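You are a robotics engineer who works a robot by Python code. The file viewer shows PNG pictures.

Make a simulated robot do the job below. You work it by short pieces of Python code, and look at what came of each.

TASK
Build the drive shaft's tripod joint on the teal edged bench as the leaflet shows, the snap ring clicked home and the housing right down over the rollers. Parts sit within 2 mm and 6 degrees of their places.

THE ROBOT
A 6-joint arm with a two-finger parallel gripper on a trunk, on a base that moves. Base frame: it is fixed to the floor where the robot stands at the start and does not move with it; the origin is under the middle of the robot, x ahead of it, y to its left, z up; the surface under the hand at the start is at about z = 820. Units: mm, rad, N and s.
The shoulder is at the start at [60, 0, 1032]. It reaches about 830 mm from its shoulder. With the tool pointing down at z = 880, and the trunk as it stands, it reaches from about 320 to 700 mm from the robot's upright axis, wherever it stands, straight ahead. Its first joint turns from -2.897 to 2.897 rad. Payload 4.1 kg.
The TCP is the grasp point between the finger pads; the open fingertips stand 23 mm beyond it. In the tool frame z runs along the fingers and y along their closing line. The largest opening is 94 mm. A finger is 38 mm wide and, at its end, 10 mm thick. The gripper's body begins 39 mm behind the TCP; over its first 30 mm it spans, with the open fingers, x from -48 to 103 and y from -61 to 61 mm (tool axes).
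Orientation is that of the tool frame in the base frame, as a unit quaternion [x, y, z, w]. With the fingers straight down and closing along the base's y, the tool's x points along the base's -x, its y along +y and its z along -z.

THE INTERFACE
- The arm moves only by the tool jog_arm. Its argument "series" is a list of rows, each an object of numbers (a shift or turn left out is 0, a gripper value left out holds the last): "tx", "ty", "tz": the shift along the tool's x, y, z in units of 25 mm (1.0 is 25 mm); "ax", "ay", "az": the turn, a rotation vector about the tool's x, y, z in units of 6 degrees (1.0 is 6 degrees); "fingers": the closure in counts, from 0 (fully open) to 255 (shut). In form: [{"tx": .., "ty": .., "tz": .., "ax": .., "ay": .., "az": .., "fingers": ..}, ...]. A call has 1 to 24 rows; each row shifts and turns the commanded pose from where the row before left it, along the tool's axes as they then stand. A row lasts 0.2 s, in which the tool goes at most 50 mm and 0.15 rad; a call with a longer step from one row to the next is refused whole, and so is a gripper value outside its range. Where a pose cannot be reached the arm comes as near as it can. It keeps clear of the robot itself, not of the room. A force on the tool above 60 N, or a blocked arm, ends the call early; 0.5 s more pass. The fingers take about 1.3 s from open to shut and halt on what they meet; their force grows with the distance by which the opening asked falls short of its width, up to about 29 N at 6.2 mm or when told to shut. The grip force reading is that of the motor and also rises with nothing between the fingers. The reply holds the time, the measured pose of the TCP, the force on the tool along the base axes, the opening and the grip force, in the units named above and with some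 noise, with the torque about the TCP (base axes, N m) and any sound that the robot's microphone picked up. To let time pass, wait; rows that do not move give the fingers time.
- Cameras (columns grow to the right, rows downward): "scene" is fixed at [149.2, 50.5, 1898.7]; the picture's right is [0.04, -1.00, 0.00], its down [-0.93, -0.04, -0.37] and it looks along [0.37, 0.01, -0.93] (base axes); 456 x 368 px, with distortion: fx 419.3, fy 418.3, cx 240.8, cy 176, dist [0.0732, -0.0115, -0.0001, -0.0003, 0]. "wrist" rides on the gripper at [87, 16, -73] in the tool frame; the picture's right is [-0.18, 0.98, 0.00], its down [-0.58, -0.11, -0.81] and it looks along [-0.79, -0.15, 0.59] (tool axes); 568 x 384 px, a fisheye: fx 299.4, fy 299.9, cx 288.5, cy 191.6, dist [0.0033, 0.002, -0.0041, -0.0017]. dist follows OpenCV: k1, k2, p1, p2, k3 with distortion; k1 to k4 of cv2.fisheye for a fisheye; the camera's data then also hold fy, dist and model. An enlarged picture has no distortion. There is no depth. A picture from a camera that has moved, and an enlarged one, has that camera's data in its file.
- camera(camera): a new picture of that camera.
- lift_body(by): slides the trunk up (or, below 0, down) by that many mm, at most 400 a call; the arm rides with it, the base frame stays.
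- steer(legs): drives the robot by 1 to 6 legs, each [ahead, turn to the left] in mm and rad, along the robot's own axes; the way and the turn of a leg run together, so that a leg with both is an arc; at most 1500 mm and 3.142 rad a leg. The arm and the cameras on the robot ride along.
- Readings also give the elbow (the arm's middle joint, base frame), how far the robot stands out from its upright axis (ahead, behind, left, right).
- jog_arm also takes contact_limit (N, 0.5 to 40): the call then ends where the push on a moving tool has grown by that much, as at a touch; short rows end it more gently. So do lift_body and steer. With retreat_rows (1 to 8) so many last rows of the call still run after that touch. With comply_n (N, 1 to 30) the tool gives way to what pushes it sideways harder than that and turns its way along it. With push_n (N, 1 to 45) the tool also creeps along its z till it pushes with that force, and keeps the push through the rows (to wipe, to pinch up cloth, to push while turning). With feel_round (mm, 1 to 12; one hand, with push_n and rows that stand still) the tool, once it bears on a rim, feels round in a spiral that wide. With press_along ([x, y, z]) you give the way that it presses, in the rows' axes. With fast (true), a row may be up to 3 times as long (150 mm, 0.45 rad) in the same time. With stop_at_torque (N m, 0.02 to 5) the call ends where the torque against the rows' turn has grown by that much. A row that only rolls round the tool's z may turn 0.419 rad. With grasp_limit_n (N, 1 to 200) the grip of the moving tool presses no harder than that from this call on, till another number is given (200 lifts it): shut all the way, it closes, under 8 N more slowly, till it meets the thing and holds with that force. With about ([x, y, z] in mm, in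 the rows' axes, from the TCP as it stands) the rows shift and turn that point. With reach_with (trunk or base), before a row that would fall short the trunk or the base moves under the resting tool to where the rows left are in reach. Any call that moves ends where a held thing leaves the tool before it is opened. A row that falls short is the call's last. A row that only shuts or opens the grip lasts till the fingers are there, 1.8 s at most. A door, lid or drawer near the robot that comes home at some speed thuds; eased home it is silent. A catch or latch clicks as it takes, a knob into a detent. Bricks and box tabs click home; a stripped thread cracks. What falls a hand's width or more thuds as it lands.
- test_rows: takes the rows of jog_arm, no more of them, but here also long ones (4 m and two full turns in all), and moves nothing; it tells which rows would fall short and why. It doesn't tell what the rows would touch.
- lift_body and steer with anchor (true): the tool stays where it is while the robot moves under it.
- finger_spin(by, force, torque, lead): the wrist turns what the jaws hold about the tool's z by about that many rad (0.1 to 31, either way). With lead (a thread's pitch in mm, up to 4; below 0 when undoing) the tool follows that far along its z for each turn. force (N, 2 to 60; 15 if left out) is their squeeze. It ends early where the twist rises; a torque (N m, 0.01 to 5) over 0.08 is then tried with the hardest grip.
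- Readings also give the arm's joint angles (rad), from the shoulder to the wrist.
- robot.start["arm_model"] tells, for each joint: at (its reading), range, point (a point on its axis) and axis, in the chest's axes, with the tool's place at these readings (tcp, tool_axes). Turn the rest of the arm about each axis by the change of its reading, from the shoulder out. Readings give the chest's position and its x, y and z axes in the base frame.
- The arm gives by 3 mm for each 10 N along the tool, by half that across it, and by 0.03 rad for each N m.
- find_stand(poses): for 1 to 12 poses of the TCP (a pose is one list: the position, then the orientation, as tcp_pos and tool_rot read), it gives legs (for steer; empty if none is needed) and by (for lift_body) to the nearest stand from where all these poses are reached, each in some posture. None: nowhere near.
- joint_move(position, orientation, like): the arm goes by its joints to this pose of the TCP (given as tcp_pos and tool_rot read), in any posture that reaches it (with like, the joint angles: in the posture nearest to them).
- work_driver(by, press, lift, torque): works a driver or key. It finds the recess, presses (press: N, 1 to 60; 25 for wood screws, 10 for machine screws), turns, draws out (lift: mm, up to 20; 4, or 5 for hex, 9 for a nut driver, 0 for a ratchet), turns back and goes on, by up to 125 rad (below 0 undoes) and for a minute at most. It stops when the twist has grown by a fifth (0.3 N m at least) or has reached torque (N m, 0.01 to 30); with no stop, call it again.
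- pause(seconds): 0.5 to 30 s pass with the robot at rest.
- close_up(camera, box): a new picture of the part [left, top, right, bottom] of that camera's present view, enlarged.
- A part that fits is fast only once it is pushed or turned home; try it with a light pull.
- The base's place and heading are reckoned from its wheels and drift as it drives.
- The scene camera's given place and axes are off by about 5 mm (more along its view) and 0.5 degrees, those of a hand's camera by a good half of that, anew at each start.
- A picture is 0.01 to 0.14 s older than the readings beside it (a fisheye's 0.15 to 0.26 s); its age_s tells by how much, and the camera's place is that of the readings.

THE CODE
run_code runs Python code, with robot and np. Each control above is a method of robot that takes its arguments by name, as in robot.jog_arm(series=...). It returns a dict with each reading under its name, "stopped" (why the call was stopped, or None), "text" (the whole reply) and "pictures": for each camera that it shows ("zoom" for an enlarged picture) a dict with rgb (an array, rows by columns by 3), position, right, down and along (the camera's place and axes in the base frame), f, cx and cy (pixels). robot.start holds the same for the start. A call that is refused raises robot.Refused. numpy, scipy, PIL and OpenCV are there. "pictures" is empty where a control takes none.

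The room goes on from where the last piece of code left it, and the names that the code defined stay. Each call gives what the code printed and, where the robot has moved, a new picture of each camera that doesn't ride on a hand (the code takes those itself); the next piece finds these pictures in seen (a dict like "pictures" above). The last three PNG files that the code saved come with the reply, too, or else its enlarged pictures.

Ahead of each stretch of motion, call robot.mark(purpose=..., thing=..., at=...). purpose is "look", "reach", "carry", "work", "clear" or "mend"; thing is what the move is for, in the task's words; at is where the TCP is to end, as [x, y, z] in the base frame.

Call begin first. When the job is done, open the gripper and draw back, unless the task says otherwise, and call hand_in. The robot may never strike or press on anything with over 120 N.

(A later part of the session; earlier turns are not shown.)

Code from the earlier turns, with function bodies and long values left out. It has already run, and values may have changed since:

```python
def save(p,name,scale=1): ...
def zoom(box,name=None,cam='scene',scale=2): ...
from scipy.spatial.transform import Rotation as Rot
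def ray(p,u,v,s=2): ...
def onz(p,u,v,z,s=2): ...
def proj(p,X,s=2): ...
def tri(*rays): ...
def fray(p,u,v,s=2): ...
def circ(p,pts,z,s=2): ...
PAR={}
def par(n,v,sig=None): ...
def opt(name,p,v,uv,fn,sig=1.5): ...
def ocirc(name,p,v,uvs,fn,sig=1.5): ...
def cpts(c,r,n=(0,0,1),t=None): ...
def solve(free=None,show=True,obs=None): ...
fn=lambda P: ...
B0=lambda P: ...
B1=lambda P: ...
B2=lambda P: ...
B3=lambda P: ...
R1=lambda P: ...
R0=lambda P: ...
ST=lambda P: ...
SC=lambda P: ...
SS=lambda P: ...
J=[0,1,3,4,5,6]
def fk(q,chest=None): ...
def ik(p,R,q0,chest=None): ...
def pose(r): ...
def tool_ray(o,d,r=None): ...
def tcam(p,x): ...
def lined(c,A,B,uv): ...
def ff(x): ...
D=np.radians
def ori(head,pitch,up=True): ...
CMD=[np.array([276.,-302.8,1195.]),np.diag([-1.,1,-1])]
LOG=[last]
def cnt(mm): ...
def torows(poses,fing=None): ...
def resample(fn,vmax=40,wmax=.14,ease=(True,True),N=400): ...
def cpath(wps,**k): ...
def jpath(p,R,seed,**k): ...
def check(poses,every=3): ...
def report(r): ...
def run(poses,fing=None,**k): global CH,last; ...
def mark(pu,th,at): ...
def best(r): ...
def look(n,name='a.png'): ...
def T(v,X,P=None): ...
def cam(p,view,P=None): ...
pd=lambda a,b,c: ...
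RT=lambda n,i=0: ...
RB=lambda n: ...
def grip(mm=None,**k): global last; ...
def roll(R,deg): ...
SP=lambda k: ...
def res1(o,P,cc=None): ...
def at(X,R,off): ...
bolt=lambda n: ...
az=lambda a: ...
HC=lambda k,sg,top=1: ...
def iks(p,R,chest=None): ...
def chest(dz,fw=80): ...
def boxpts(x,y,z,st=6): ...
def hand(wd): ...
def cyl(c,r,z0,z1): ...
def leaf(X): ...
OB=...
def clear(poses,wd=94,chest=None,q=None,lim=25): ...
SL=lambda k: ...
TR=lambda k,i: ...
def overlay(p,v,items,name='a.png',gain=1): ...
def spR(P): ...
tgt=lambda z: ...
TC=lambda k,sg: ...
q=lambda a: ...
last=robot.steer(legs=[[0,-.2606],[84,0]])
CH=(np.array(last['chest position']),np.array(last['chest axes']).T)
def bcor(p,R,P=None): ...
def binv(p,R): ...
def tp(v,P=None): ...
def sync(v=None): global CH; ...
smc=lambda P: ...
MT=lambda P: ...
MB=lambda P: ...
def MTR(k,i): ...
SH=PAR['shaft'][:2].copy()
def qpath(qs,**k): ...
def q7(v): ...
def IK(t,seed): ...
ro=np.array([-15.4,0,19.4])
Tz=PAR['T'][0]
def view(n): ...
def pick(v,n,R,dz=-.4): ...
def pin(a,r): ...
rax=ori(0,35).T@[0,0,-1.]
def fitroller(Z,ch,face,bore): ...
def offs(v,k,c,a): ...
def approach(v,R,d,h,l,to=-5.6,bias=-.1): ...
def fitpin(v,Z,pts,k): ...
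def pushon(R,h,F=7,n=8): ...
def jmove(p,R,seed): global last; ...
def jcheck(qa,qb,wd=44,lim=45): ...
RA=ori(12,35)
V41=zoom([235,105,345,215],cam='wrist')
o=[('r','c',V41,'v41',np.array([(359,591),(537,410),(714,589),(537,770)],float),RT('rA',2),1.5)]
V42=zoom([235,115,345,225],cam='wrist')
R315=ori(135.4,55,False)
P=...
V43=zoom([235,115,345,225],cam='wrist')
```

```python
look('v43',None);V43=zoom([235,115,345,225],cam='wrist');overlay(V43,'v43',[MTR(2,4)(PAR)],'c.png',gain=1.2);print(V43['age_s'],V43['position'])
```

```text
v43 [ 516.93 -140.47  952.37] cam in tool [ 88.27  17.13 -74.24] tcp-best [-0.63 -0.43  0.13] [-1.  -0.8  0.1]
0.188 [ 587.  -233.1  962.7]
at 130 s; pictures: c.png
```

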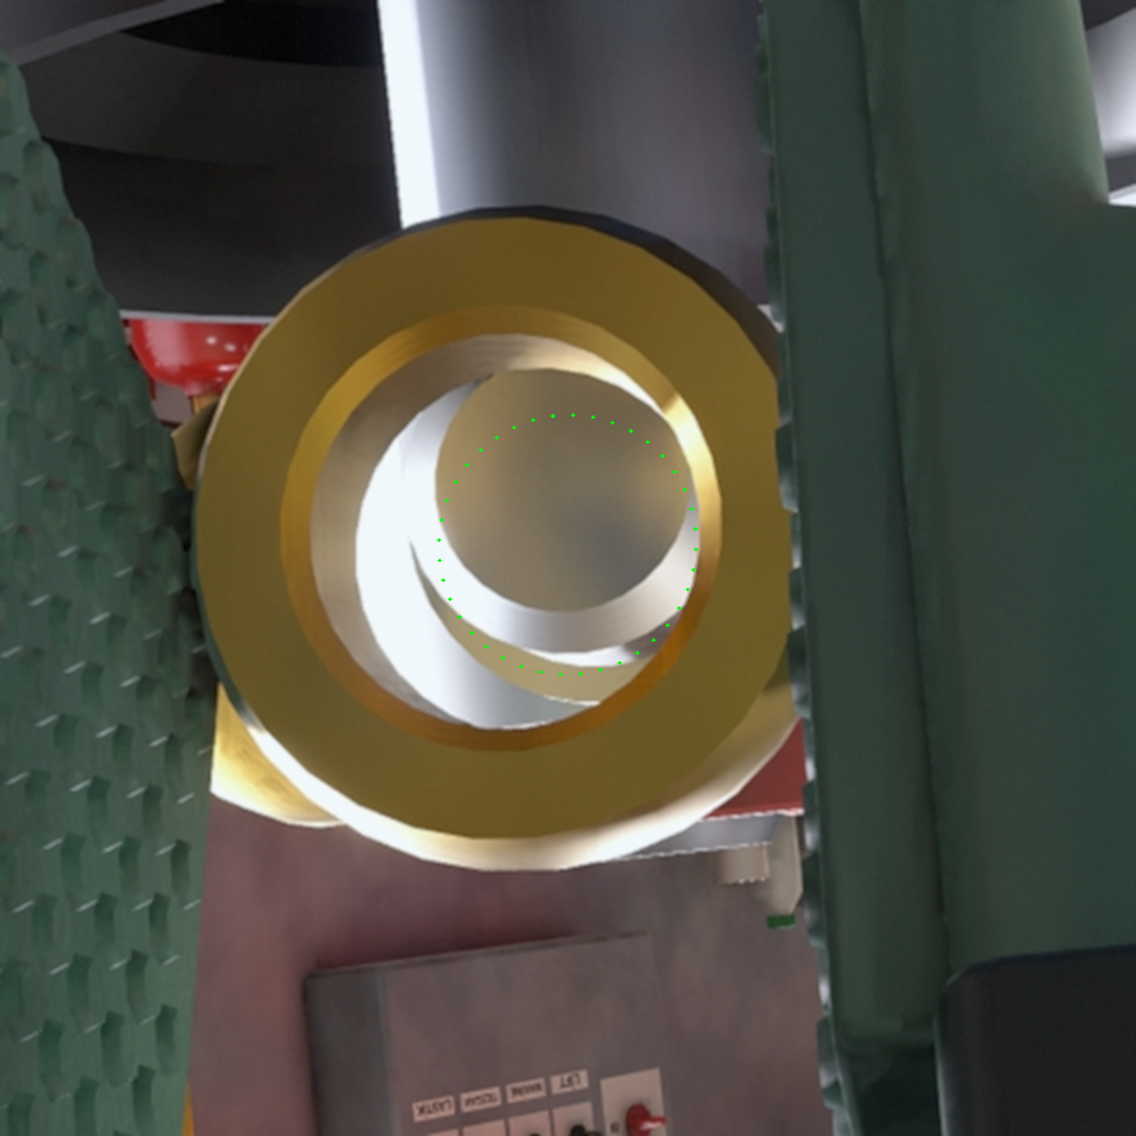

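```python
rc,ra=fitroller(V43,[(280,530),(501,306),(721,527),(499,751)],[(197,530),(505,217),(500,838)],[(356,552),(535,368),(400,430),(385,650)])
d,h,l=fitpin('v43',V43,[(435,482),(562,611),(688,510),(470,570),(650,575)],2)
t=at(pin(315.4,39.2),R315,rc);print(t[0]-CMD[0],(t[0]-CMD[0])@l)
dd=t[0]-CMD[0];dd=dd-(dd@l)*l-.6*(d@l)*l+[0,0,-.2]
mark('work','roller',at(pin(315.4,26.1),R315,rc)[0])
run([(CMD[0]+dd*s,R315) for s in (.4,.8,1,1)],contact_limit=4)
look('v44',None);V44=zoom([235,115,345,225],cam='wrist');overlay(V44,'v44',[(T('v44',rc+5.7*ra),6.51,h)],'c.png',gain=1.2)
```

```text
roller [-14.8    0.14  19.67] [-0.14  0.09] [ 1.1 -0.   0.5  0.7 -0.4  0.3 -0.5 -0.1 -1.   0.9 -0.8]
[0.18 0.03 3.19] [-0.13 -0.5   0.19  0.62  0.16]
centre to pin end: along -13.542246038153221 left -0.5289928033579187 up 4.243799860413105 axis yaw,pitch 0.04680295771973016 -0.1093616835943493
[-4.27  4.41  0.57] -0.14207046612946264
t 131.0 tcp [ 512.5 -136.   952.9] d [1.14 1.35 1.78] dR [-4.  1.  3.] F [-0.5, -1.1, 0.2] M [-0.02, 0.0, 0.0] w 28.7 29.3 stop: None
{"joints allow a turn about the tool's z of": [5.76, -0.175]}
v44 [ 512.32 -136.01  952.45] cam in tool [ 86.95  18.06 -74.14] tcp-best [0.18 0.01 0.45] [ 0.2 -0.2  0.3]
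at 131 s; pictures: scene, c.png
```

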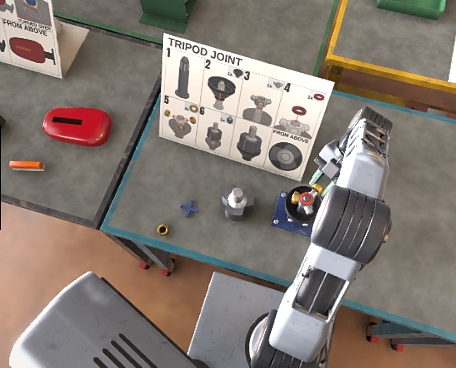

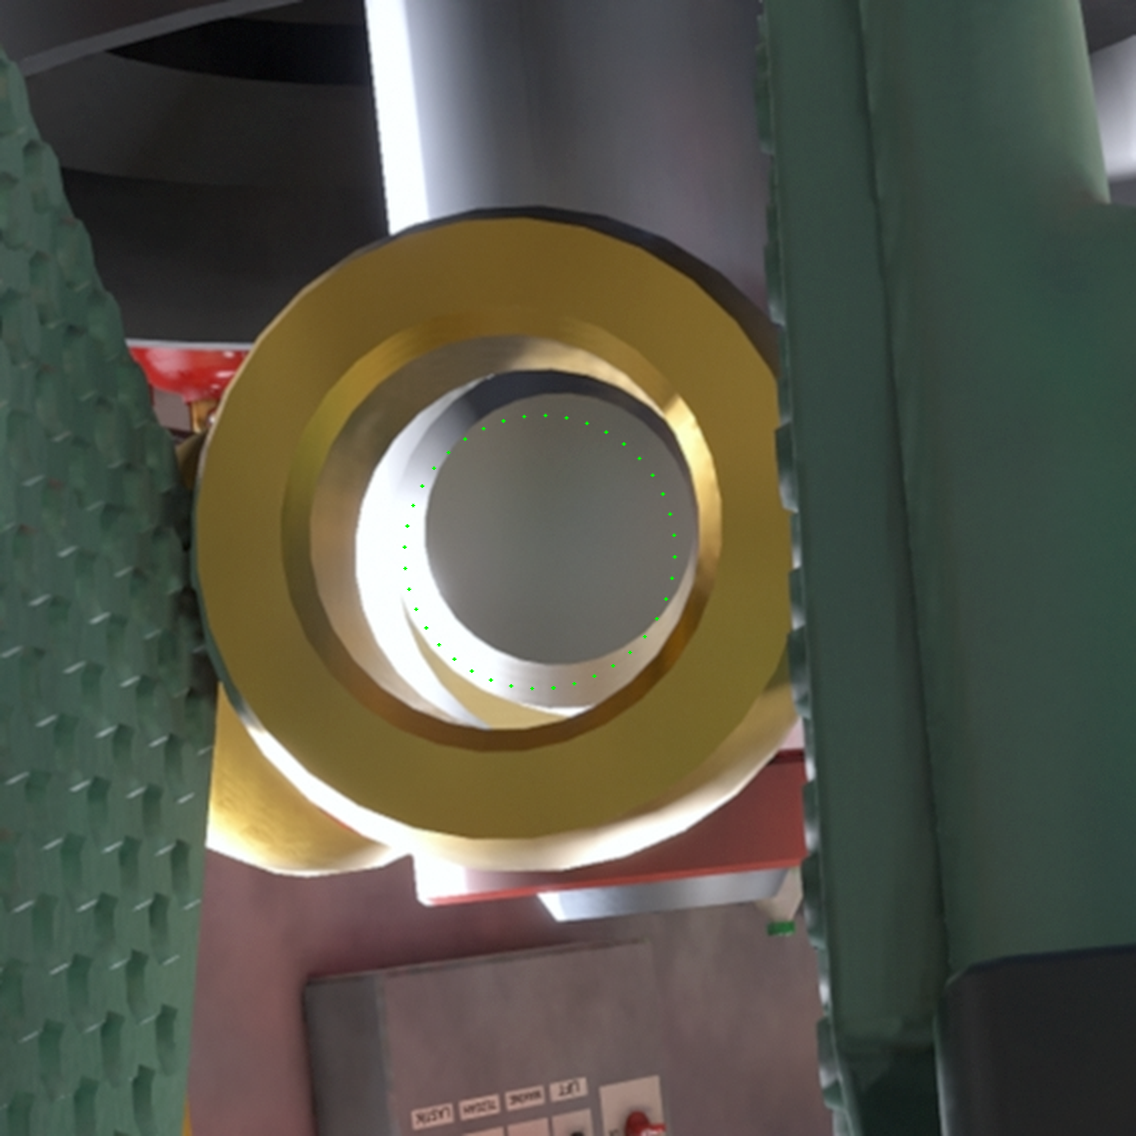

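```python
d,h,l=fitpin('v44',V44,[(425,530),(560,393),(560,664),(692,530),(465,625),(655,623)],2)
lat=-(d@l)*l+[0,0,-.1-d[2]];a=-5-d@h
run([(CMD[0]+lat*.7+h*a*.4,R315),(CMD[0]+lat+h*a,R315),(CMD[0]+lat+h*a,R315)],contact_limit=4)
look('v45',None);V45=zoom([235,115,345,225],cam='wrist');overlay(V45,'v45',[(T('v45',rc+5*ra),6.51,h)],'c.png',gain=1.2)
```

```text
[0.59 0.18 0.09] [-0.11 -0.24 -0.22  0.93  0.68 -0.78]
centre to pin end: along -7.321114746097972 left -0.8590267579538552 up 1.1842525727548718 axis yaw,pitch 0.035236389371732735 -0.20089768116346604
t 131.8 tcp [ 509.7 -135.3  952.5] d [0.6  1.03 2.67] dR [-4.  1.  3.] F [-0.8, 0.9, -0.5] M [0.0, -0.02, 0.01] w 28.7 29.0 stop: None
{"joints allow a turn about the tool's z of": [5.76, -0.175]}
v45 [ 510.04 -134.67  952.15] cam in tool [ 88.24  18.19 -75.29] tcp-best [-0.34 -0.63  0.35] [ 1.5  0.9 -0.3]
at 132 s; pictures: scene, c.png
```

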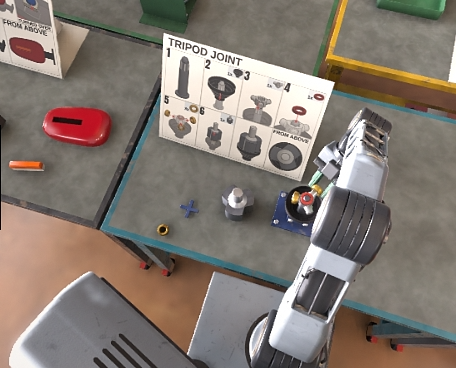

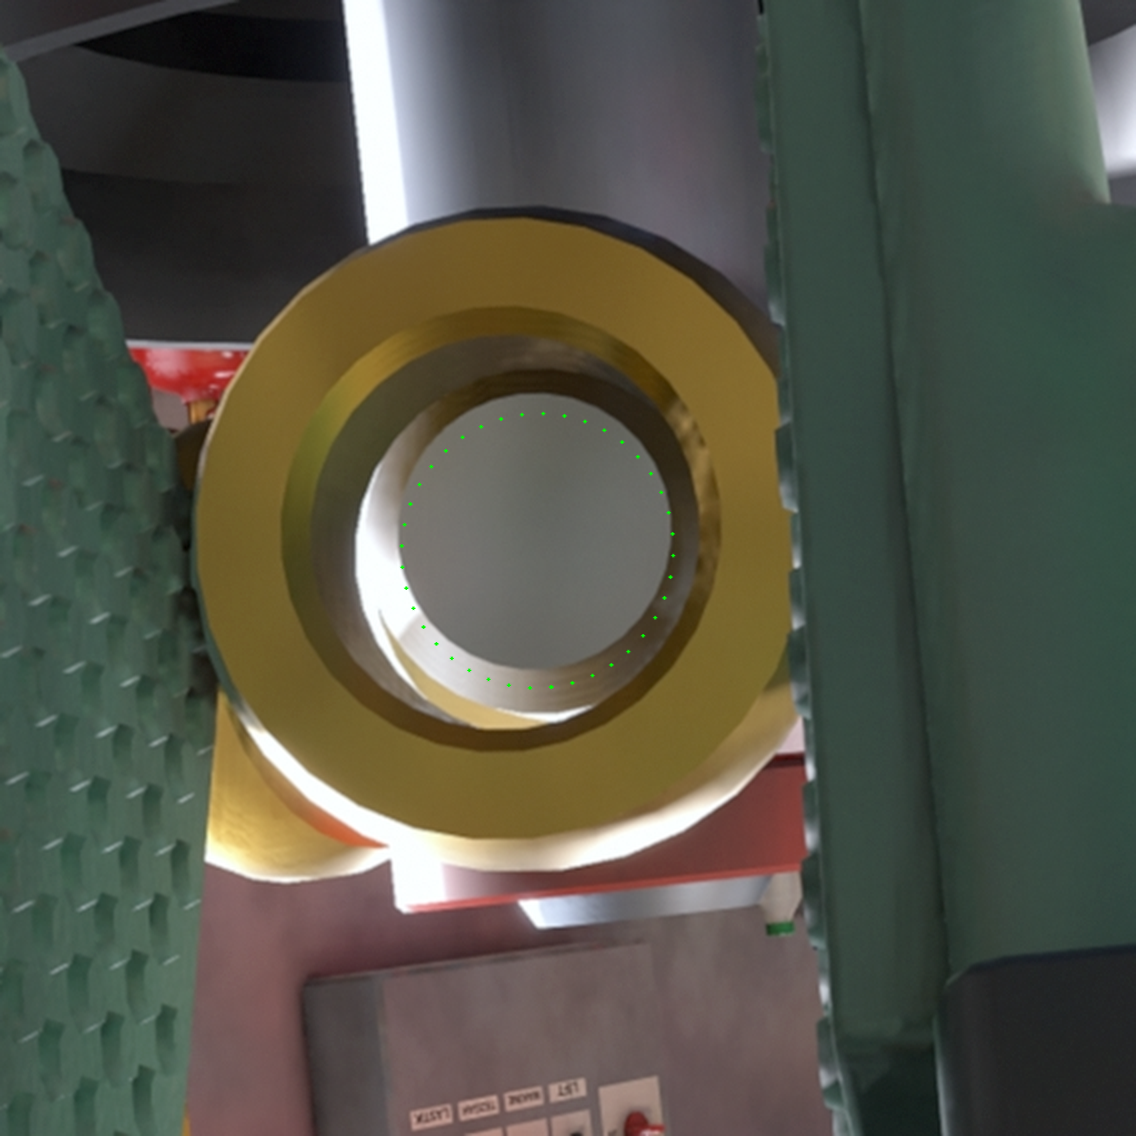

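```python
b0=(best(last)[0]+pose(last)[0])/2
run([(CMD[0]+[0,0,-1.05],R315)]*2);m=(best(last)[0]+pose(last)[0])/2-b0;print(m)
look('v46',None);V46=zoom([235,115,345,225],cam='wrist');overlay(V46,'v46',[(T('v46',rc+5*ra),6.51,h)],'a.png',gain=1.2)
if -1.6<m[2]<-.5:
    pushon(R315,h,7,10)
    look('v47',None);V47=zoom([235,115,345,225],cam='wrist');overlay(V47,'v47',[(T('v47',rc-7.3*ra),6.51,h)],'c.png',gain=1.0);Z=zoom([280,175,335,222],'b.png')
```

```text
t 132.4 tcp [ 509.5 -135.8  950.8] d [0.4  0.53 2.02] dR [-4.  1.  3.] F [-0.5, -1.5, 0.1] M [0.03, 0.02, 0.01] w 28.7 29.1 stop: None
{"joints allow a turn about the tool's z of": [5.76, -0.175]}
[-0.25 -0.23 -1.73]
v46 [ 509.74 -134.64  950.4 ] cam in tool [ 86.65  17.45 -73.99] tcp-best [-0.24 -1.16  0.4 ] [ 0.   0.1 -0.7]
at 132 s; pictures: scene, a.png
```

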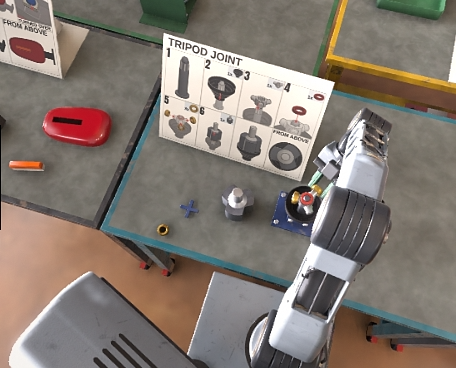

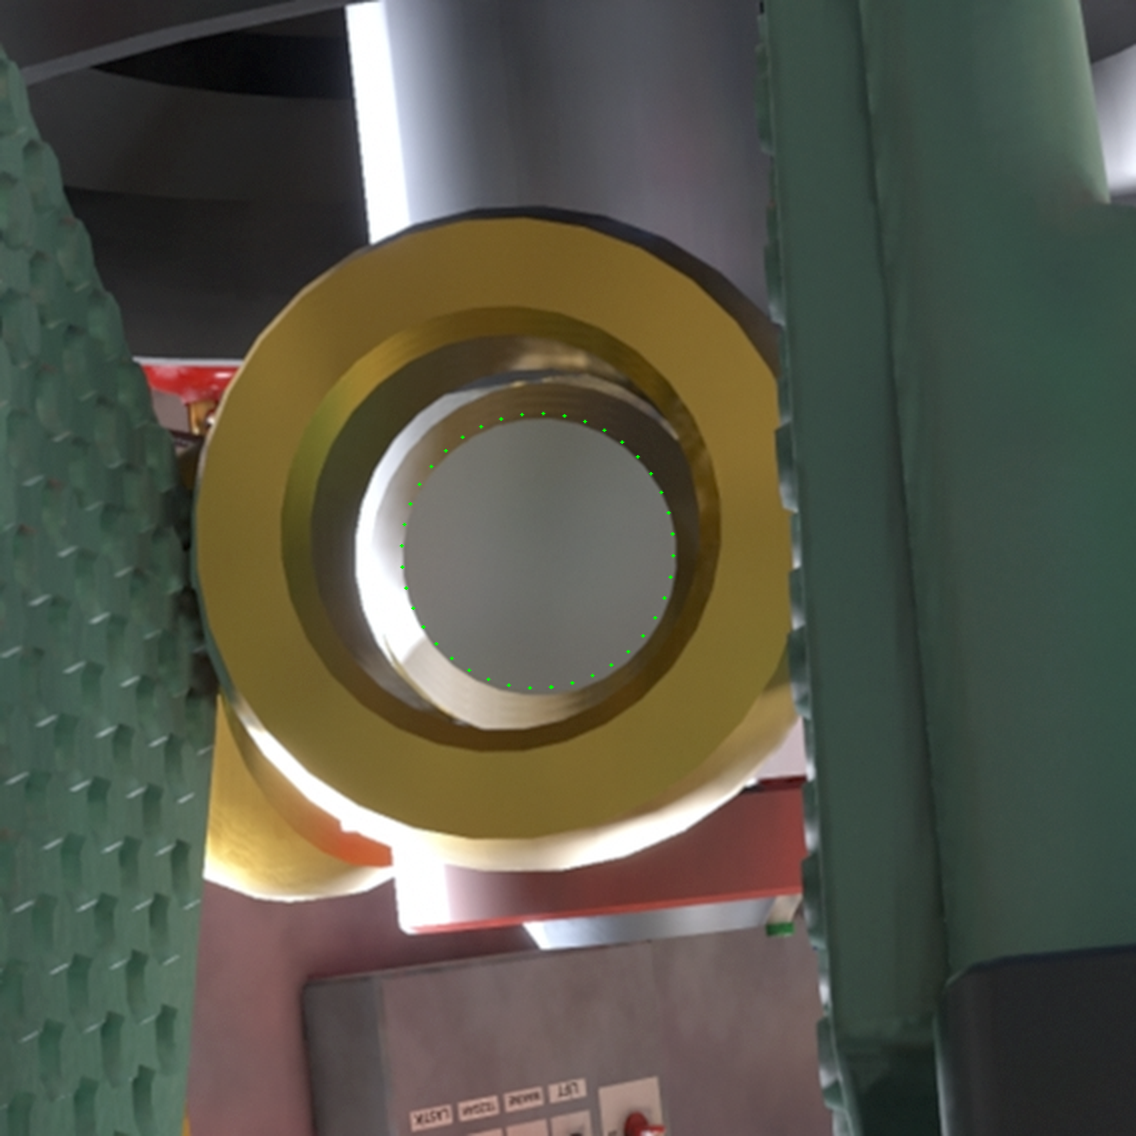

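```python
def pushon(R,h,F=7,n=8,off=(0,0,0)):
    b=best(last)[0]
    run([(CMD[0]+off,R)]*n,push_n=F,press_along=[float(x) for x in R.T@h]);m=best(last)[0]-b;print('went',m@h,m@np.cross([0,0,1],h),m[2])
pushon(R315,h,7,10,(0,0,.2))
look('v47',None);V47=zoom([235,115,345,225],cam='wrist');overlay(V47,'v47',[(T('v47',rc-7.3*ra),6.51,h)],'c.png',gain=1.0);Z=zoom([280,175,335,222],'b.png')
```

```text
t 134.6 tcp [ 500.7 -126.5  951.2] d [-8.4   9.83  2.22] dR [-7. -0.  2.] F [6.6, -5.0, -0.4] M [-0.04, -0.05, -0.08] w 28.7 29.2 stop: None
{'mean force': [1.27, -1.26, 0.52], "joints allow a turn about the tool's z of": [5.76, -0.175]}
went 12.14005148786149 -0.44928675998848455 1.5513346598445423
v47 [ 501.42 -125.79  951.95] cam in tool [ 88.04  17.71 -73.71] tcp-best [-0.72 -0.71 -0.75] [-0.8  1.7  0.8]
at 135 s; pictures: scene, c.png, b.png
```

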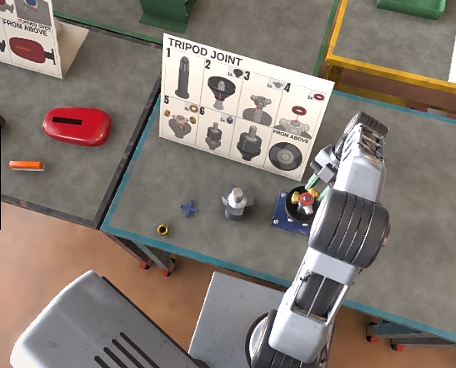

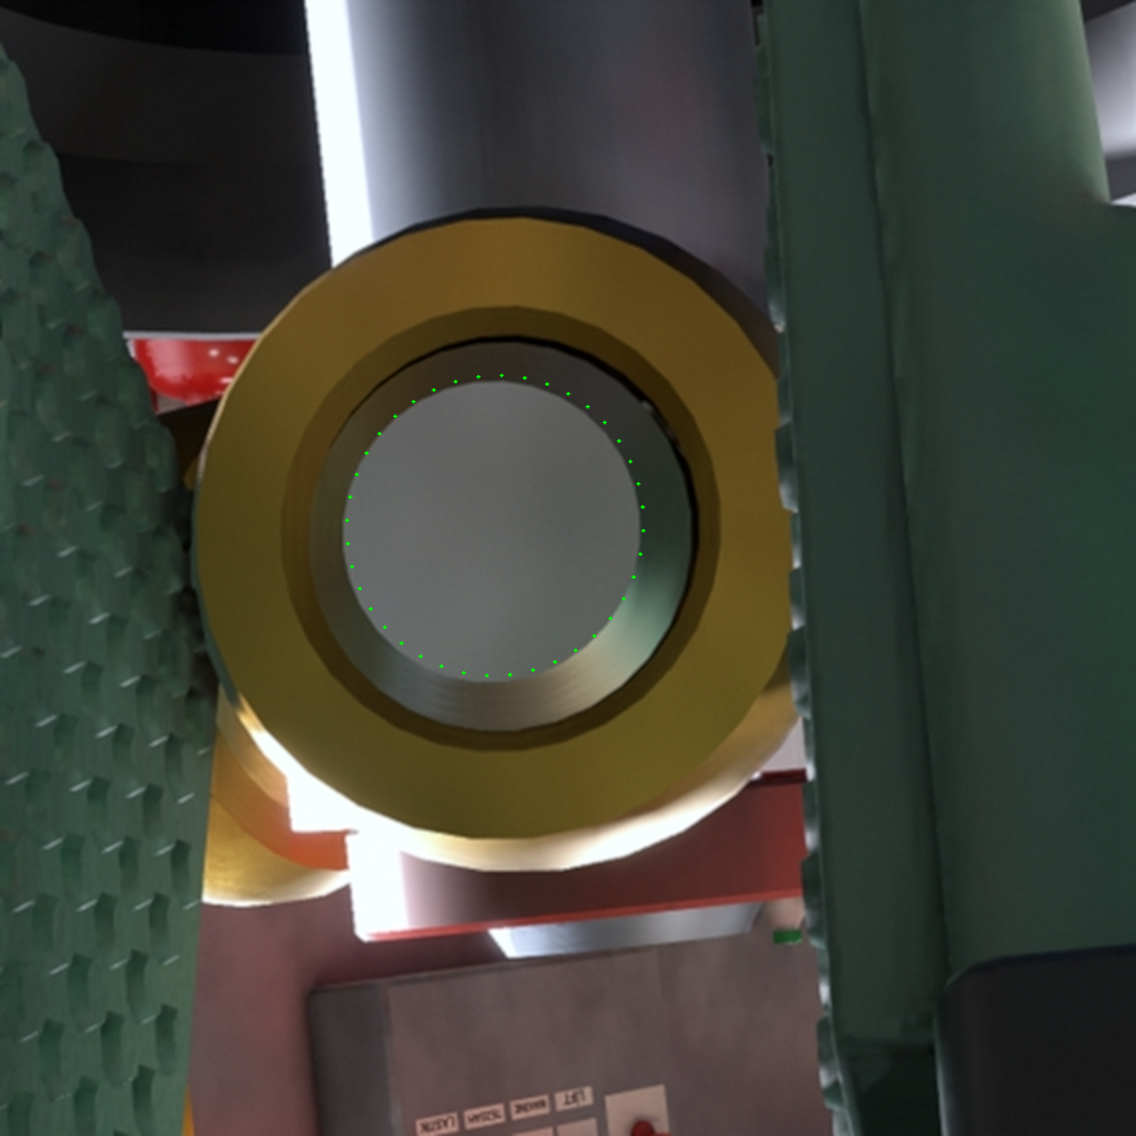

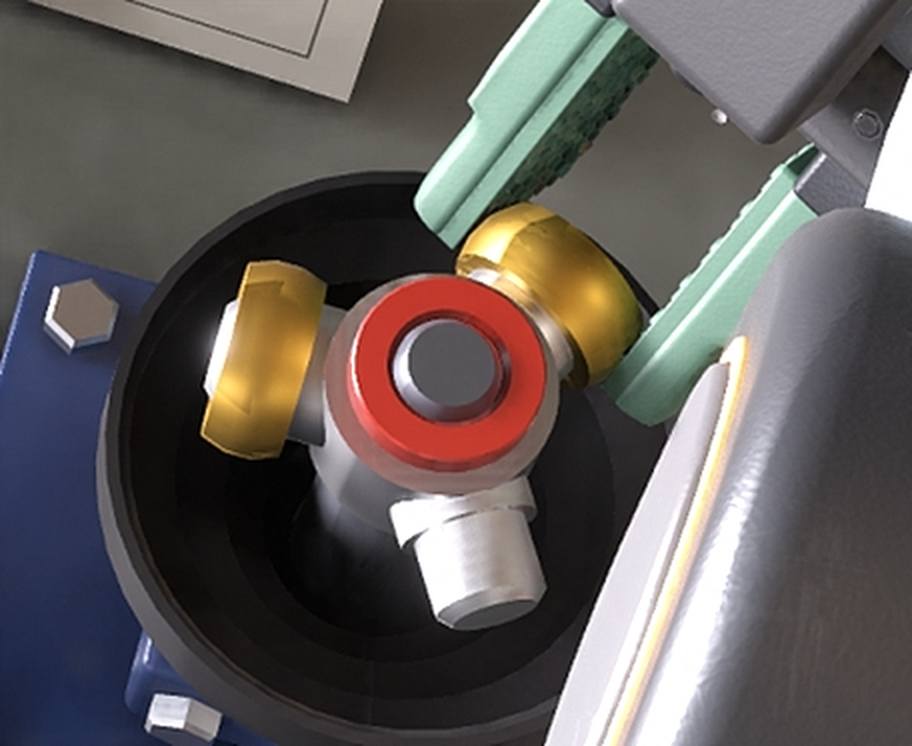

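```python
sync();p=CMD[0].copy();RB=ori(22,35);tB=at(np.r_[PAR['rB'],Tz+6+26]-6*az(22),RB,ro)
P=cpath([(p-h*8+[0,0,25],R315),([515,-105,1022],ori(-40,115)),([480,40,1035],ori(-20,85)),(tB[0]+[0,0,135],RB)],vmax=42);check(P,2);clear(P,44,lim=50)
print(robot.test_rows(series=torows(P))['text'])
C2=(CH[0]+[0,0,-135],CH[1]);qB=ik(*tB,q7([-1.31,.06,2.49,-2.03,.56,-.65]),C2)[0];print(qB);clear([tB,at(np.r_[PAR['rB'],Tz+6],RB,ro)],40,C2,qB,60)
Z=zoom([170,240,350,368],'a.png')
```

```text
0  [ 507. -133.  972.] cam [ 581. -231.  971.] wr [ 579. -204. 1116.] q [ 0.11  0.48  1.74  0.23  1.49 -2.81] 0.06
2  [ 515.  -98. 1024.] cam [ 596. -187. 1049.] wr [ 568. -141. 1187.] q [-0.02  0.3   1.78  0.17  1.43 -2.76] 0.09
4  [ 503.  -36. 1032.] cam [ 588. -108. 1084.] wr [ 528.  -51. 1207.] q [-0.22  0.12  1.96  0.08  1.21 -2.68] 0.11
6  [ 482.   32. 1035.] cam [ 565.  -19. 1111.] wr [ 473.   36. 1212.] q [-0.48 -0.03  2.11 -0.04  1.01 -2.53] 0.13
8  [ 464.   94. 1034.] cam [ 535.   59. 1129.] wr [ 415.  101. 1204.] q [-0.73 -0.12  2.23 -0.22  0.81 -2.33] 0.13
10  [ 444.  152. 1030.] cam [ 497.  130. 1139.] wr [ 359.  151. 1185.] q [-0.97 -0.15  2.33 -0.55  0.64 -2.  ] 0.18
12  [ 424.  204. 1023.] cam [ 456.  189. 1141.] wr [ 309.  184. 1156.] q [-1.18 -0.12  2.4  -1.04  0.55 -1.54] 0.27
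14  [ 404.  250. 1013.] cam [ 415.  235. 1134.] wr [ 271.  202. 1120.] q [-1.33 -0.05  2.46 -1.64  0.56 -0.99] 0.31
15  [ 400.  259. 1010.] cam [ 407.  242. 1132.] wr [ 265.  204. 1112.] q [-1.36 -0.03  2.47 -1.76  0.58 -0.88] 0.12
clear {('fing', 'boot'): (26.6, 0), ('fing', 'shaft'): (22.9, 0), ('fing', 'spider'): (7.1, 0)}
every row is in reach
[-1.36 -0.03  0.    2.47 -1.76  0.58 -0.88]
clear {('fing', 'table'): (1.4, 1), ('fing', 'rB'): (5.0, 1), ('body', 'table'): (13.2, 1), ('body', 'rB'): (42.4, 1)}
at 135 s; pictures: scene, a.png
```

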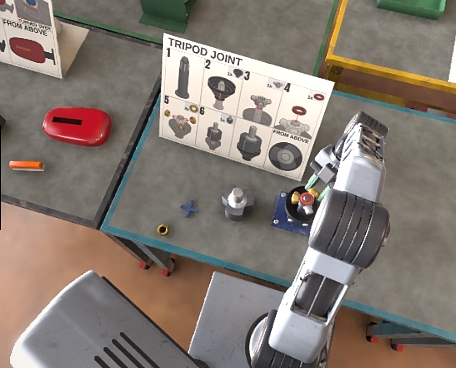

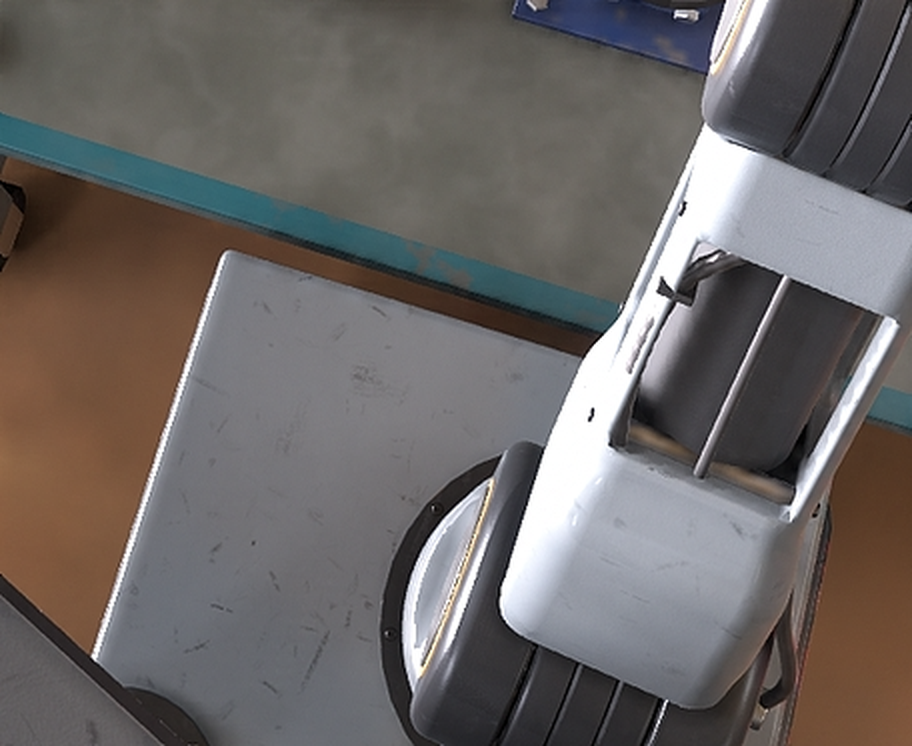

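```python
mark('clear','roller',CMD[0]);grip(44);sync()
P=cpath([(p-h*8+[0,0,25],R315),([515,-105,1022],ori(-40,115)),([480,40,1035],ori(-20,85)),(tB[0]+[0,0,135],RB)],vmax=42)
mark('reach','roller',tB[0]);run(P)
if not last['stopped']:
    last=robot.lift_body(by=-135);LOG.append(last);CMD[0]=CMD[0]+[0,0,-135];report(last);print(last['chest position'],last['joint angles'])
    CH=bcor(np.array(last['chest position']),np.array(last['chest axes']).T)
look('v48',None);V48=zoom([235,105,345,215],cam='wrist');overlay(V48,'v48',[RT('rB')(PAR),RT('rB',2)(PAR)],'b.png',gain=1.3);Z=zoom([280,180,326,220],'c.png')
```

```text
t 135.8 tcp [ 501.3 -126.8  951.9] d [-0.68  0.64 -0.05] dR [-1.  2.  1.] F [0.5, 0.4, 0.6] M [0.0, -0.02, -0.01] w 43.7 0.0 stop: None
{'mean force': [1.23, -1.21, 0.12], "joints allow a turn about the tool's z of": [5.76, -0.175]}
t 139.6 tcp [ 396.8  261.2 1011.9] d [-3.1   2.51  1.64] dR [ 7.  2. -1.] F [0.1, -0.1, -0.2] M [0.02, 0.01, 0.03] w 43.7 0.0 stop: None
{"joints allow a turn about the tool's z of": [3.84, -2.094]}
t 141.8 tcp [397.2 263.7 876.7] d [-2.7   5.01  1.44] dR [ 9.  2. -0.] F [0.3, 0.3, 0.7] M [0.02, 0.04, 0.02] w 43.7 0.0 stop: None
[83.1, -22.5, 897.6] [-1.363, -0.03, 0.0, 2.463, -1.742, 0.579, -0.894]
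v48 [397.43 262.57 876.84] cam in tool [ 86.6   17.21 -74.64] tcp-best [-0.23  1.13 -0.14] [ 3.3 -0.6 -0.7]
at 142 s; pictures: scene, b.png, c.png
```

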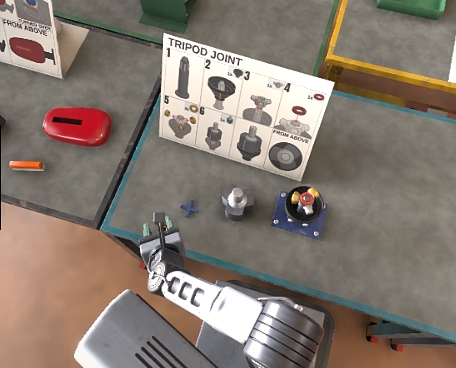

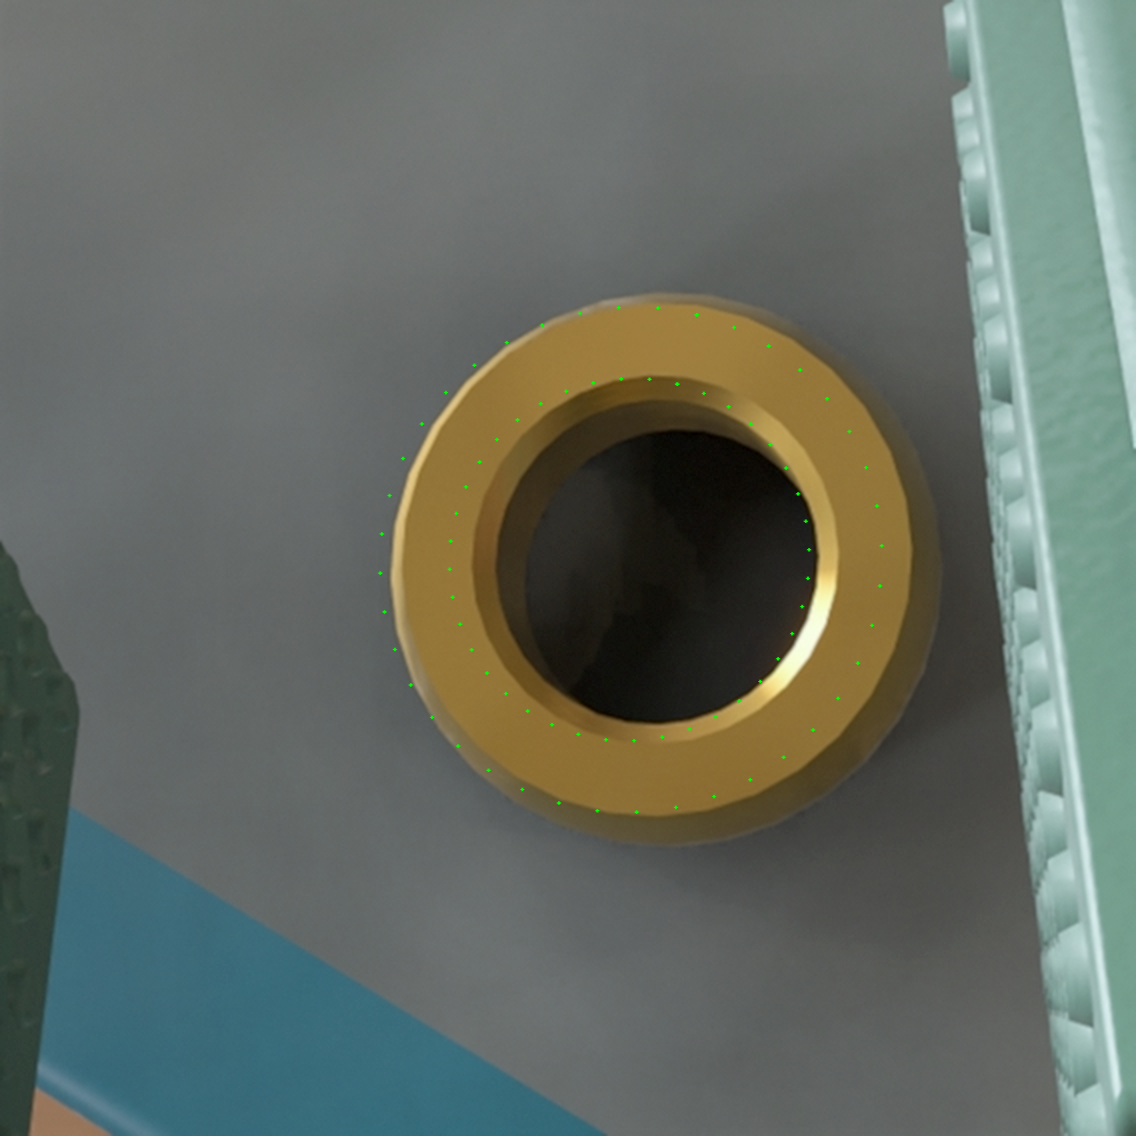

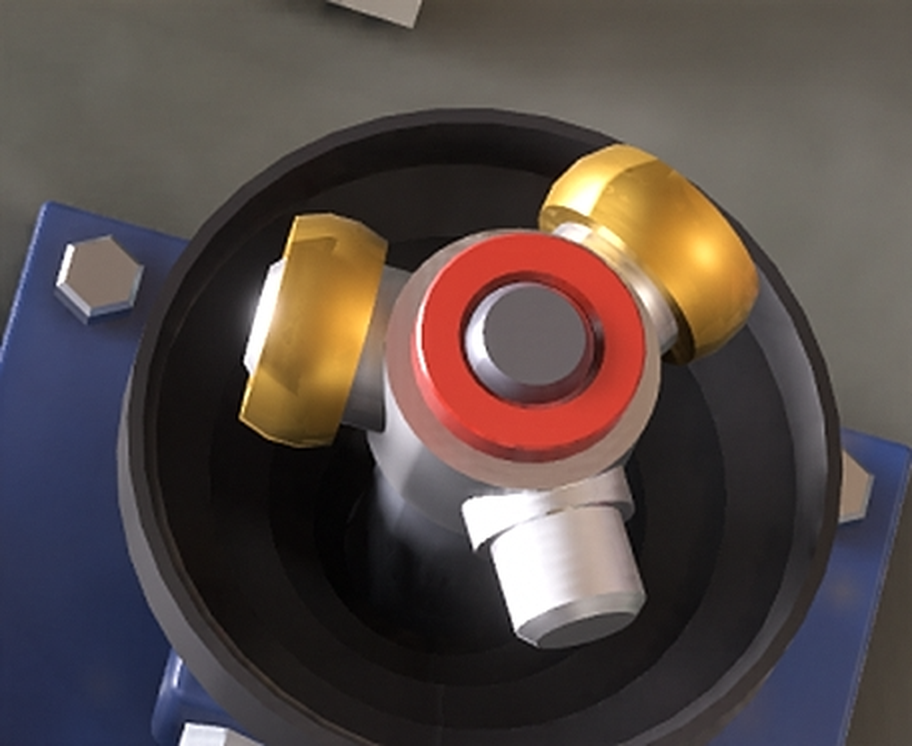

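```python
o=[('r','c',V48,'v48',np.array([(472,560),(655,375),(838,557),(655,742)],float),RT('rB',2),1.5)];solve(free=['v48'],obs=o,show=False);print(PAR['v48'])
sync('v48');tg=at(np.r_[PAR['rB'],Tz+6-.2],RB,ro);mark('reach','roller',tg[0])
p,R=CMD;d=tg[0]-p;rv=Rot.from_matrix(RB@R.T).as_rotvec()
run([(p+d*np.array([min(1,s*1.6),min(1,s*1.6),s]),Rot.from_rotvec(rv*s).as_matrix()@R) for s in (.18,.4,.62,.8,.9,.96,1)],cnt(40),contact_limit=3)
look('v49',None);V49=zoom([235,115,345,225],cam='wrist');overlay(V49,'v49',[(T('v49',ro-6*rax),9.72),T('v49',ro)],'a.png',gain=1.3)
print(T('v49',ro)-np.r_[PAR['rB'],PAR['T']+6])
```

```text
[-0.27  1.5  -1.19  0.    0.    0.  ]
t 143.7 tcp [404.3 261.6 849.2] d [-1.16  0.66  0.14] dR [-4.  4. -2.] F [-0.4, -0.3, -0.4] M [0.02, 0.01, 0.03] w 39.9 0.1 stop: None
{"joints allow a turn about the tool's z of": [3.665, -2.269]}
v49 [405.17 261.13 849.56] cam in tool [ 87.76  16.76 -73.85] tcp-best [-0.87  0.47 -0.36] [ 0.   1.  -1.2]
[ 0.21 -1.57  0.3 ]
at 144 s; pictures: scene, a.png
```

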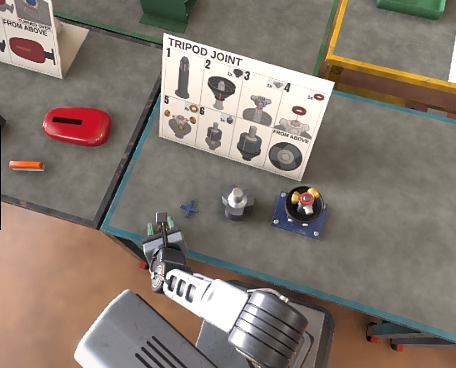

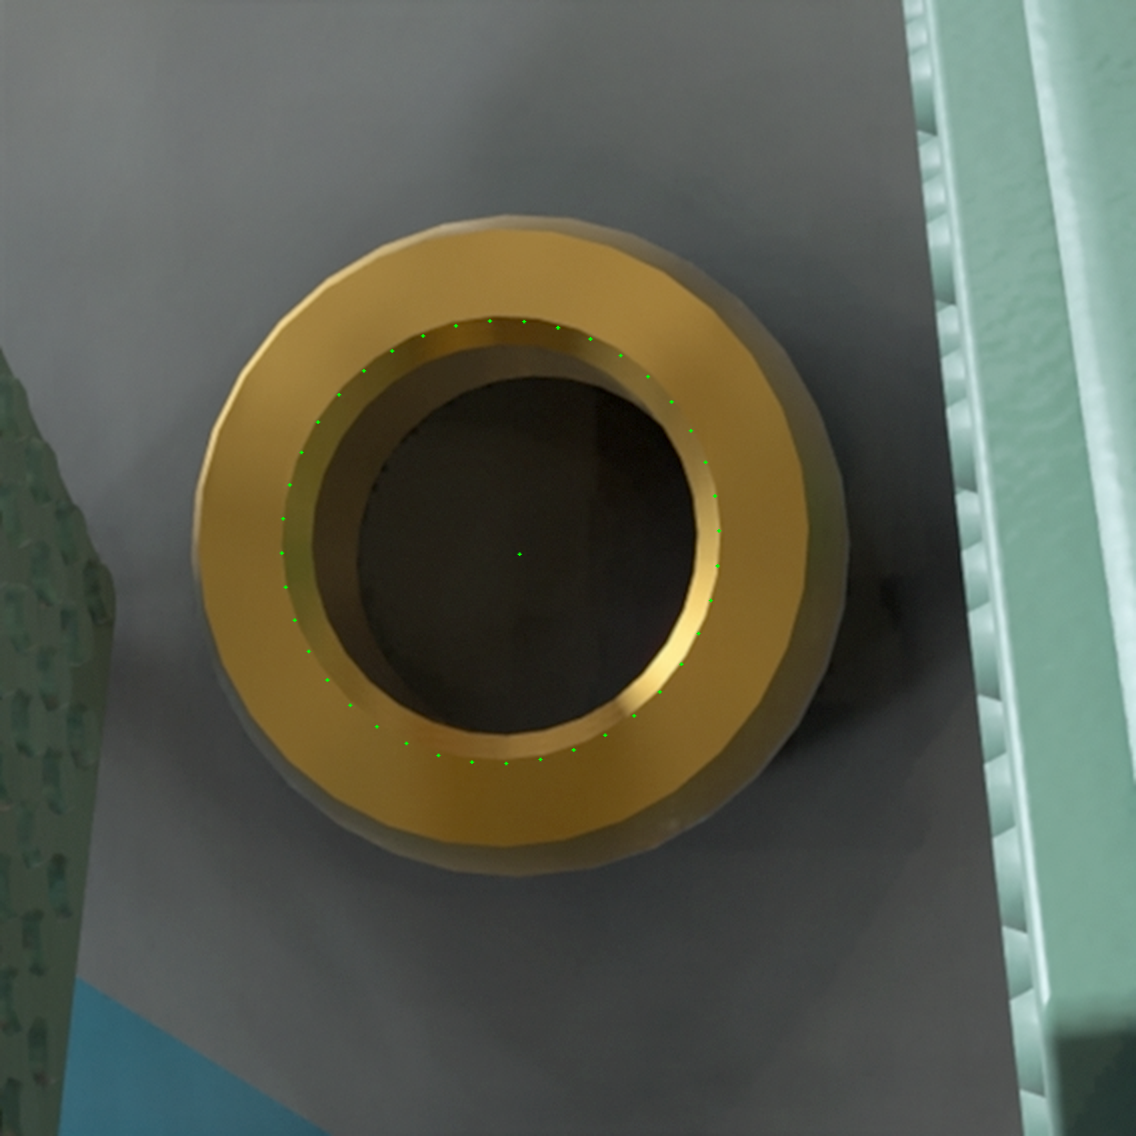

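```python
grip();sync();OB.pop('rB');OB['spider']=cyl(SH,36,928,960)
R195=ori(15.4,55,False);qn=np.array(last['joint angles'])[J];se=[.31,-.57,2.5,.6,.87,-1.15]
qe=IK(at(pin(195.4,44),R195,ro),se);qm=IK(at(pin(195.4,53)+[0,0,30],R195,ro),se);q1=IK((CMD[0]+[-2,-4,30],CMD[1]),qn)
qmid=(q1+qm)/2+np.array([0,-.1,0,-.17,0,.1,0])
P=qpath([q1,qmid,qm,qe],vmax=42,wmax=.149);check(P,3);clear(P,30,lim=50);print(robot.test_rows(series=torows(P[::-2][::-1]))['text'])
```

```text
t 144.5 tcp [404.3 261.7 849.2] d [-1.16  0.76  0.14] dR [-4.  4. -2.] F [1.2, -0.3, -0.2] M [0.01, 0.02, 0.01] w 28.9 29.3 stop: None
{'mean force': [-0.01, -0.03, 0.16], "joints allow a turn about the tool's z of": [3.665, -2.269]}
0  [404. 257. 870.] cam [411. 242. 992.] wr [270. 203. 972.] q [-1.34 -0.01  2.47 -1.79  0.57 -0.87] 0.14
3  [420. 226. 927.] cam [ 429.  179. 1041.] wr [ 282.  188. 1031.] q [-1.27 -0.18  2.42 -1.4   0.59 -0.96] 0.11
6  [456. 160. 966.] cam [ 449.   91. 1068.] wr [ 316.  154. 1074.] q [-1.09 -0.28  2.36 -1.14  0.67 -0.98] 0.08
9  [481.  72. 990.] cam [ 449.   -5. 1082.] wr [ 351.  103. 1107.] q [-0.85 -0.35  2.31 -0.93  0.76 -0.99] 0.08
12  [ 475.  -12. 1000.] cam [ 420.  -87. 1080.] wr [ 370.   42. 1132.] q [-0.6  -0.41  2.28 -0.7   0.85 -1.  ] 0.08
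15  [450. -62. 997.] cam [ 372. -135. 1059.] wr [ 367.  -17. 1147.] q [-0.36 -0.47  2.28 -0.4   0.89 -1.02] 0.1
18  [423. -96. 994.] cam [ 324. -156. 1036.] wr [ 350.  -71. 1153.] q [-0.1  -0.53  2.3  -0.1   0.92 -1.03] 0.1
21  [ 402. -117.  993.] cam [ 286. -154. 1012.] wr [ 321. -117. 1151.] q [ 0.15 -0.58  2.34  0.22  0.95 -1.04] 0.11
24  [ 397. -112.  966.] cam [ 275. -127.  966.] wr [ 299. -140. 1111.] q [ 0.31 -0.6   2.47  0.57  0.92 -1.11] 0.11
25  [ 402. -111.  951.] cam [ 279. -126.  951.] wr [ 304. -138. 1096.] q [ 0.29 -0.57  2.5   0.59  0.86 -1.13] 0.06
clear {('fing', 'table'): (21.3, 0), ('body', 'table'): (33.5, 0), ('fing', 'stem'): (18.5, 8), ('fing', 'spider'): (5.7, 25), ('fing', 'shaft'): (17.7, 15), ('fing', 'boot'): (15.2, 25), ('body', 'spider'): (49.6, 25)}
would fall short: row 9, 10, 11, 12, 13 (row 9: the arm would meet the robot's body; short by 15.0 mm and 0.14 rad; the last pose is in reach with the trunk moved by -250.0 mm; with reach_with the robot looks for a place from which the rows are in reach)
at 145 s; pictures: scene
```

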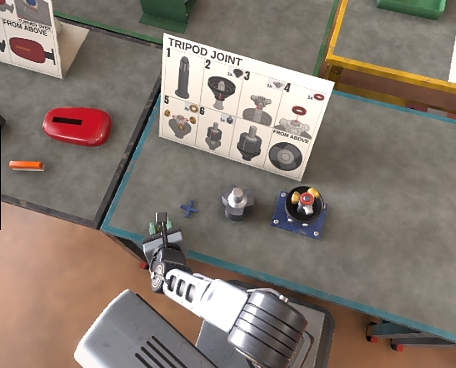

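```python
h=az(15.4)
for g in (10,15,20,25):
    Rl=Rot.from_rotvec(h*D(g)).as_matrix()@R195
    qe=IK(at(pin(195.4,44),Rl,ro),se);qm=IK(at(pin(195.4,52)+[0,0,25],Rl,ro),se)
    qmid=(q1+qm)/2+np.array([0,-.1,0,-.25,0,.15,0])
    P=qpath([q1,qmid,qm,qe],vmax=42,wmax=.149);print(g,len(P),qe,qm)
    clear([at(pin(195.4,r),Rl,ro) for r in (44,35,26)],30,q=qe,lim=15);clear([at(pin(195.4,24.5),Rl,ro)],44,q=qe,lim=15)
    print(robot.test_rows(series=torows(P[::-2][::-1]+[at(pin(195.4,26),Rl,ro)]))['text'])
```

```text
10 27 [ 0.38 -0.49  0.    2.46  0.69  1.   -1.18] [ 0.41 -0.53  0.    2.41  0.66  1.09 -1.14]
clear {('fing', 'boot'): (2.6, 2), ('fing', 'spider'): (-10.5, 2), ('fing', 'shaft'): (13.5, 2)}
clear {('fing', 'boot'): (2.2, 0), ('fing', 'spider'): (-7.1, 0)}
would fall short: row 12, 13, 14 (row 12: the arm would meet the robot's body; short by 4.0 mm and 0.07 rad; another posture of the arm reaches the last pose; with reach_with the robot looks for a place from which the rows are in reach)
15 27 [ 0.42 -0.45  0.    2.44  0.73  1.08 -1.19] [ 0.45 -0.49  0.    2.39  0.7   1.16 -1.15]
clear {('fing', 'boot'): (1.4, 2), ('fing', 'spider'): (-10.7, 2), ('fing', 'shaft'): (13.3, 2)}
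clear {('fing', 'boot'): (0.5, 0), ('fing', 'spider'): (-7.4, 0)}
every row is in reach
20 28 [ 0.45 -0.4   0.    2.42  0.77  1.14 -1.2 ] [ 0.48 -0.45  0.    2.37  0.74  1.23 -1.15]
clear {('fing', 'boot'): (0.1, 2), ('fing', 'spider'): (-10.6, 2), ('fing', 'shaft'): (13.0, 2)}
clear {('fing', 'boot'): (-0.7, 0), ('fing', 'spider'): (-7.4, 0)}
every row is in reach
25 28 [ 0.48 -0.36  0.    2.4   0.8   1.21 -1.2 ] [ 0.5  -0.4   0.    2.36  0.77  1.29 -1.15]
clear {('fing', 'boot'): (-1.1, 2), ('fing', 'spider'): (-10.8, 2), ('fing', 'shaft'): (12.7, 2)}
clear {('fing', 'boot'): (-2.4, 0), ('fing', 'spider'): (-7.8, 0)}
every row is in reach
at 145 s; pictures: scene
```

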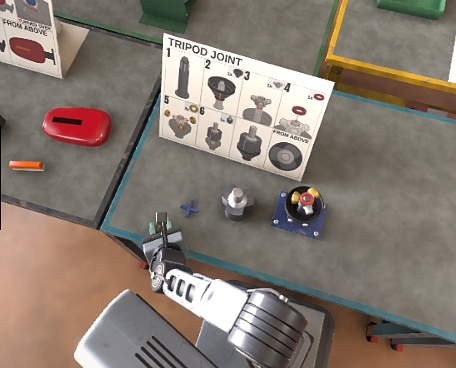

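```python
CHold=CH;CH=(CH[0]-90*az(-14.6),CH[1])
qe=IK(at(pin(195.4,44),R195,ro),se);qm=IK(at(pin(195.4,56)+[0,0,14],R195,ro),se);q1n=IK((CMD[0]+[-2,-4,30],CMD[1]),qn);print(qe,qm,q1n)
tm=(np.array([400,120,955.]),ori(-30,60));qmn=IK(tm,(q1n+qm)[J]/2);print(qmn)
tm2=(np.array([385,-30,978.]),roll(ori(0,66,False),-70));qmn2=IK(tm2,(q1n+qm)[J]/2);print(qmn2)
for s in np.linspace(0,1,7):
    a,B,_=fk(q1n+(qm-q1n)*s);print(round(s,2),a.round(0),B[:,2],B[:,0])
CH=CHold
```

```text
[ 0.2  -0.25  0.    2.27  0.6   0.73 -1.1 ] [ 0.23 -0.3   0.    2.26  0.58  0.79 -1.09] [-1.05  0.06  0.    2.35 -2.04  0.38 -0.83]
[-0.85 -0.11  0.    2.1  -0.57  0.99 -1.75]
[-0.2  -0.35  0.    2.22  0.03  0.86 -1.29]
0.0 [404. 255. 880.] [ 0.76  0.3  -0.58] [0.54 0.22 0.82]
0.17 [449. 151. 895.] [ 0.79  0.   -0.61] [ 0.59 -0.28  0.76]
0.33 [454.  51. 901.] [ 0.67 -0.23 -0.7 ] [ 0.38 -0.71  0.59]
0.5 [433. -23. 902.] [ 0.49 -0.29 -0.82] [-0.01 -0.94  0.34]
0.67 [407. -68. 907.] [ 0.37 -0.2  -0.91] [-0.42 -0.91  0.02]
0.83 [391. -92. 926.] [ 0.38 -0.01 -0.92] [-0.72 -0.63 -0.29]
1.0 [ 390. -114.  965.] [ 0.55  0.15 -0.82] [-0.79 -0.22 -0.57]
at 145 s; pictures: none, as the robot has not moved
```

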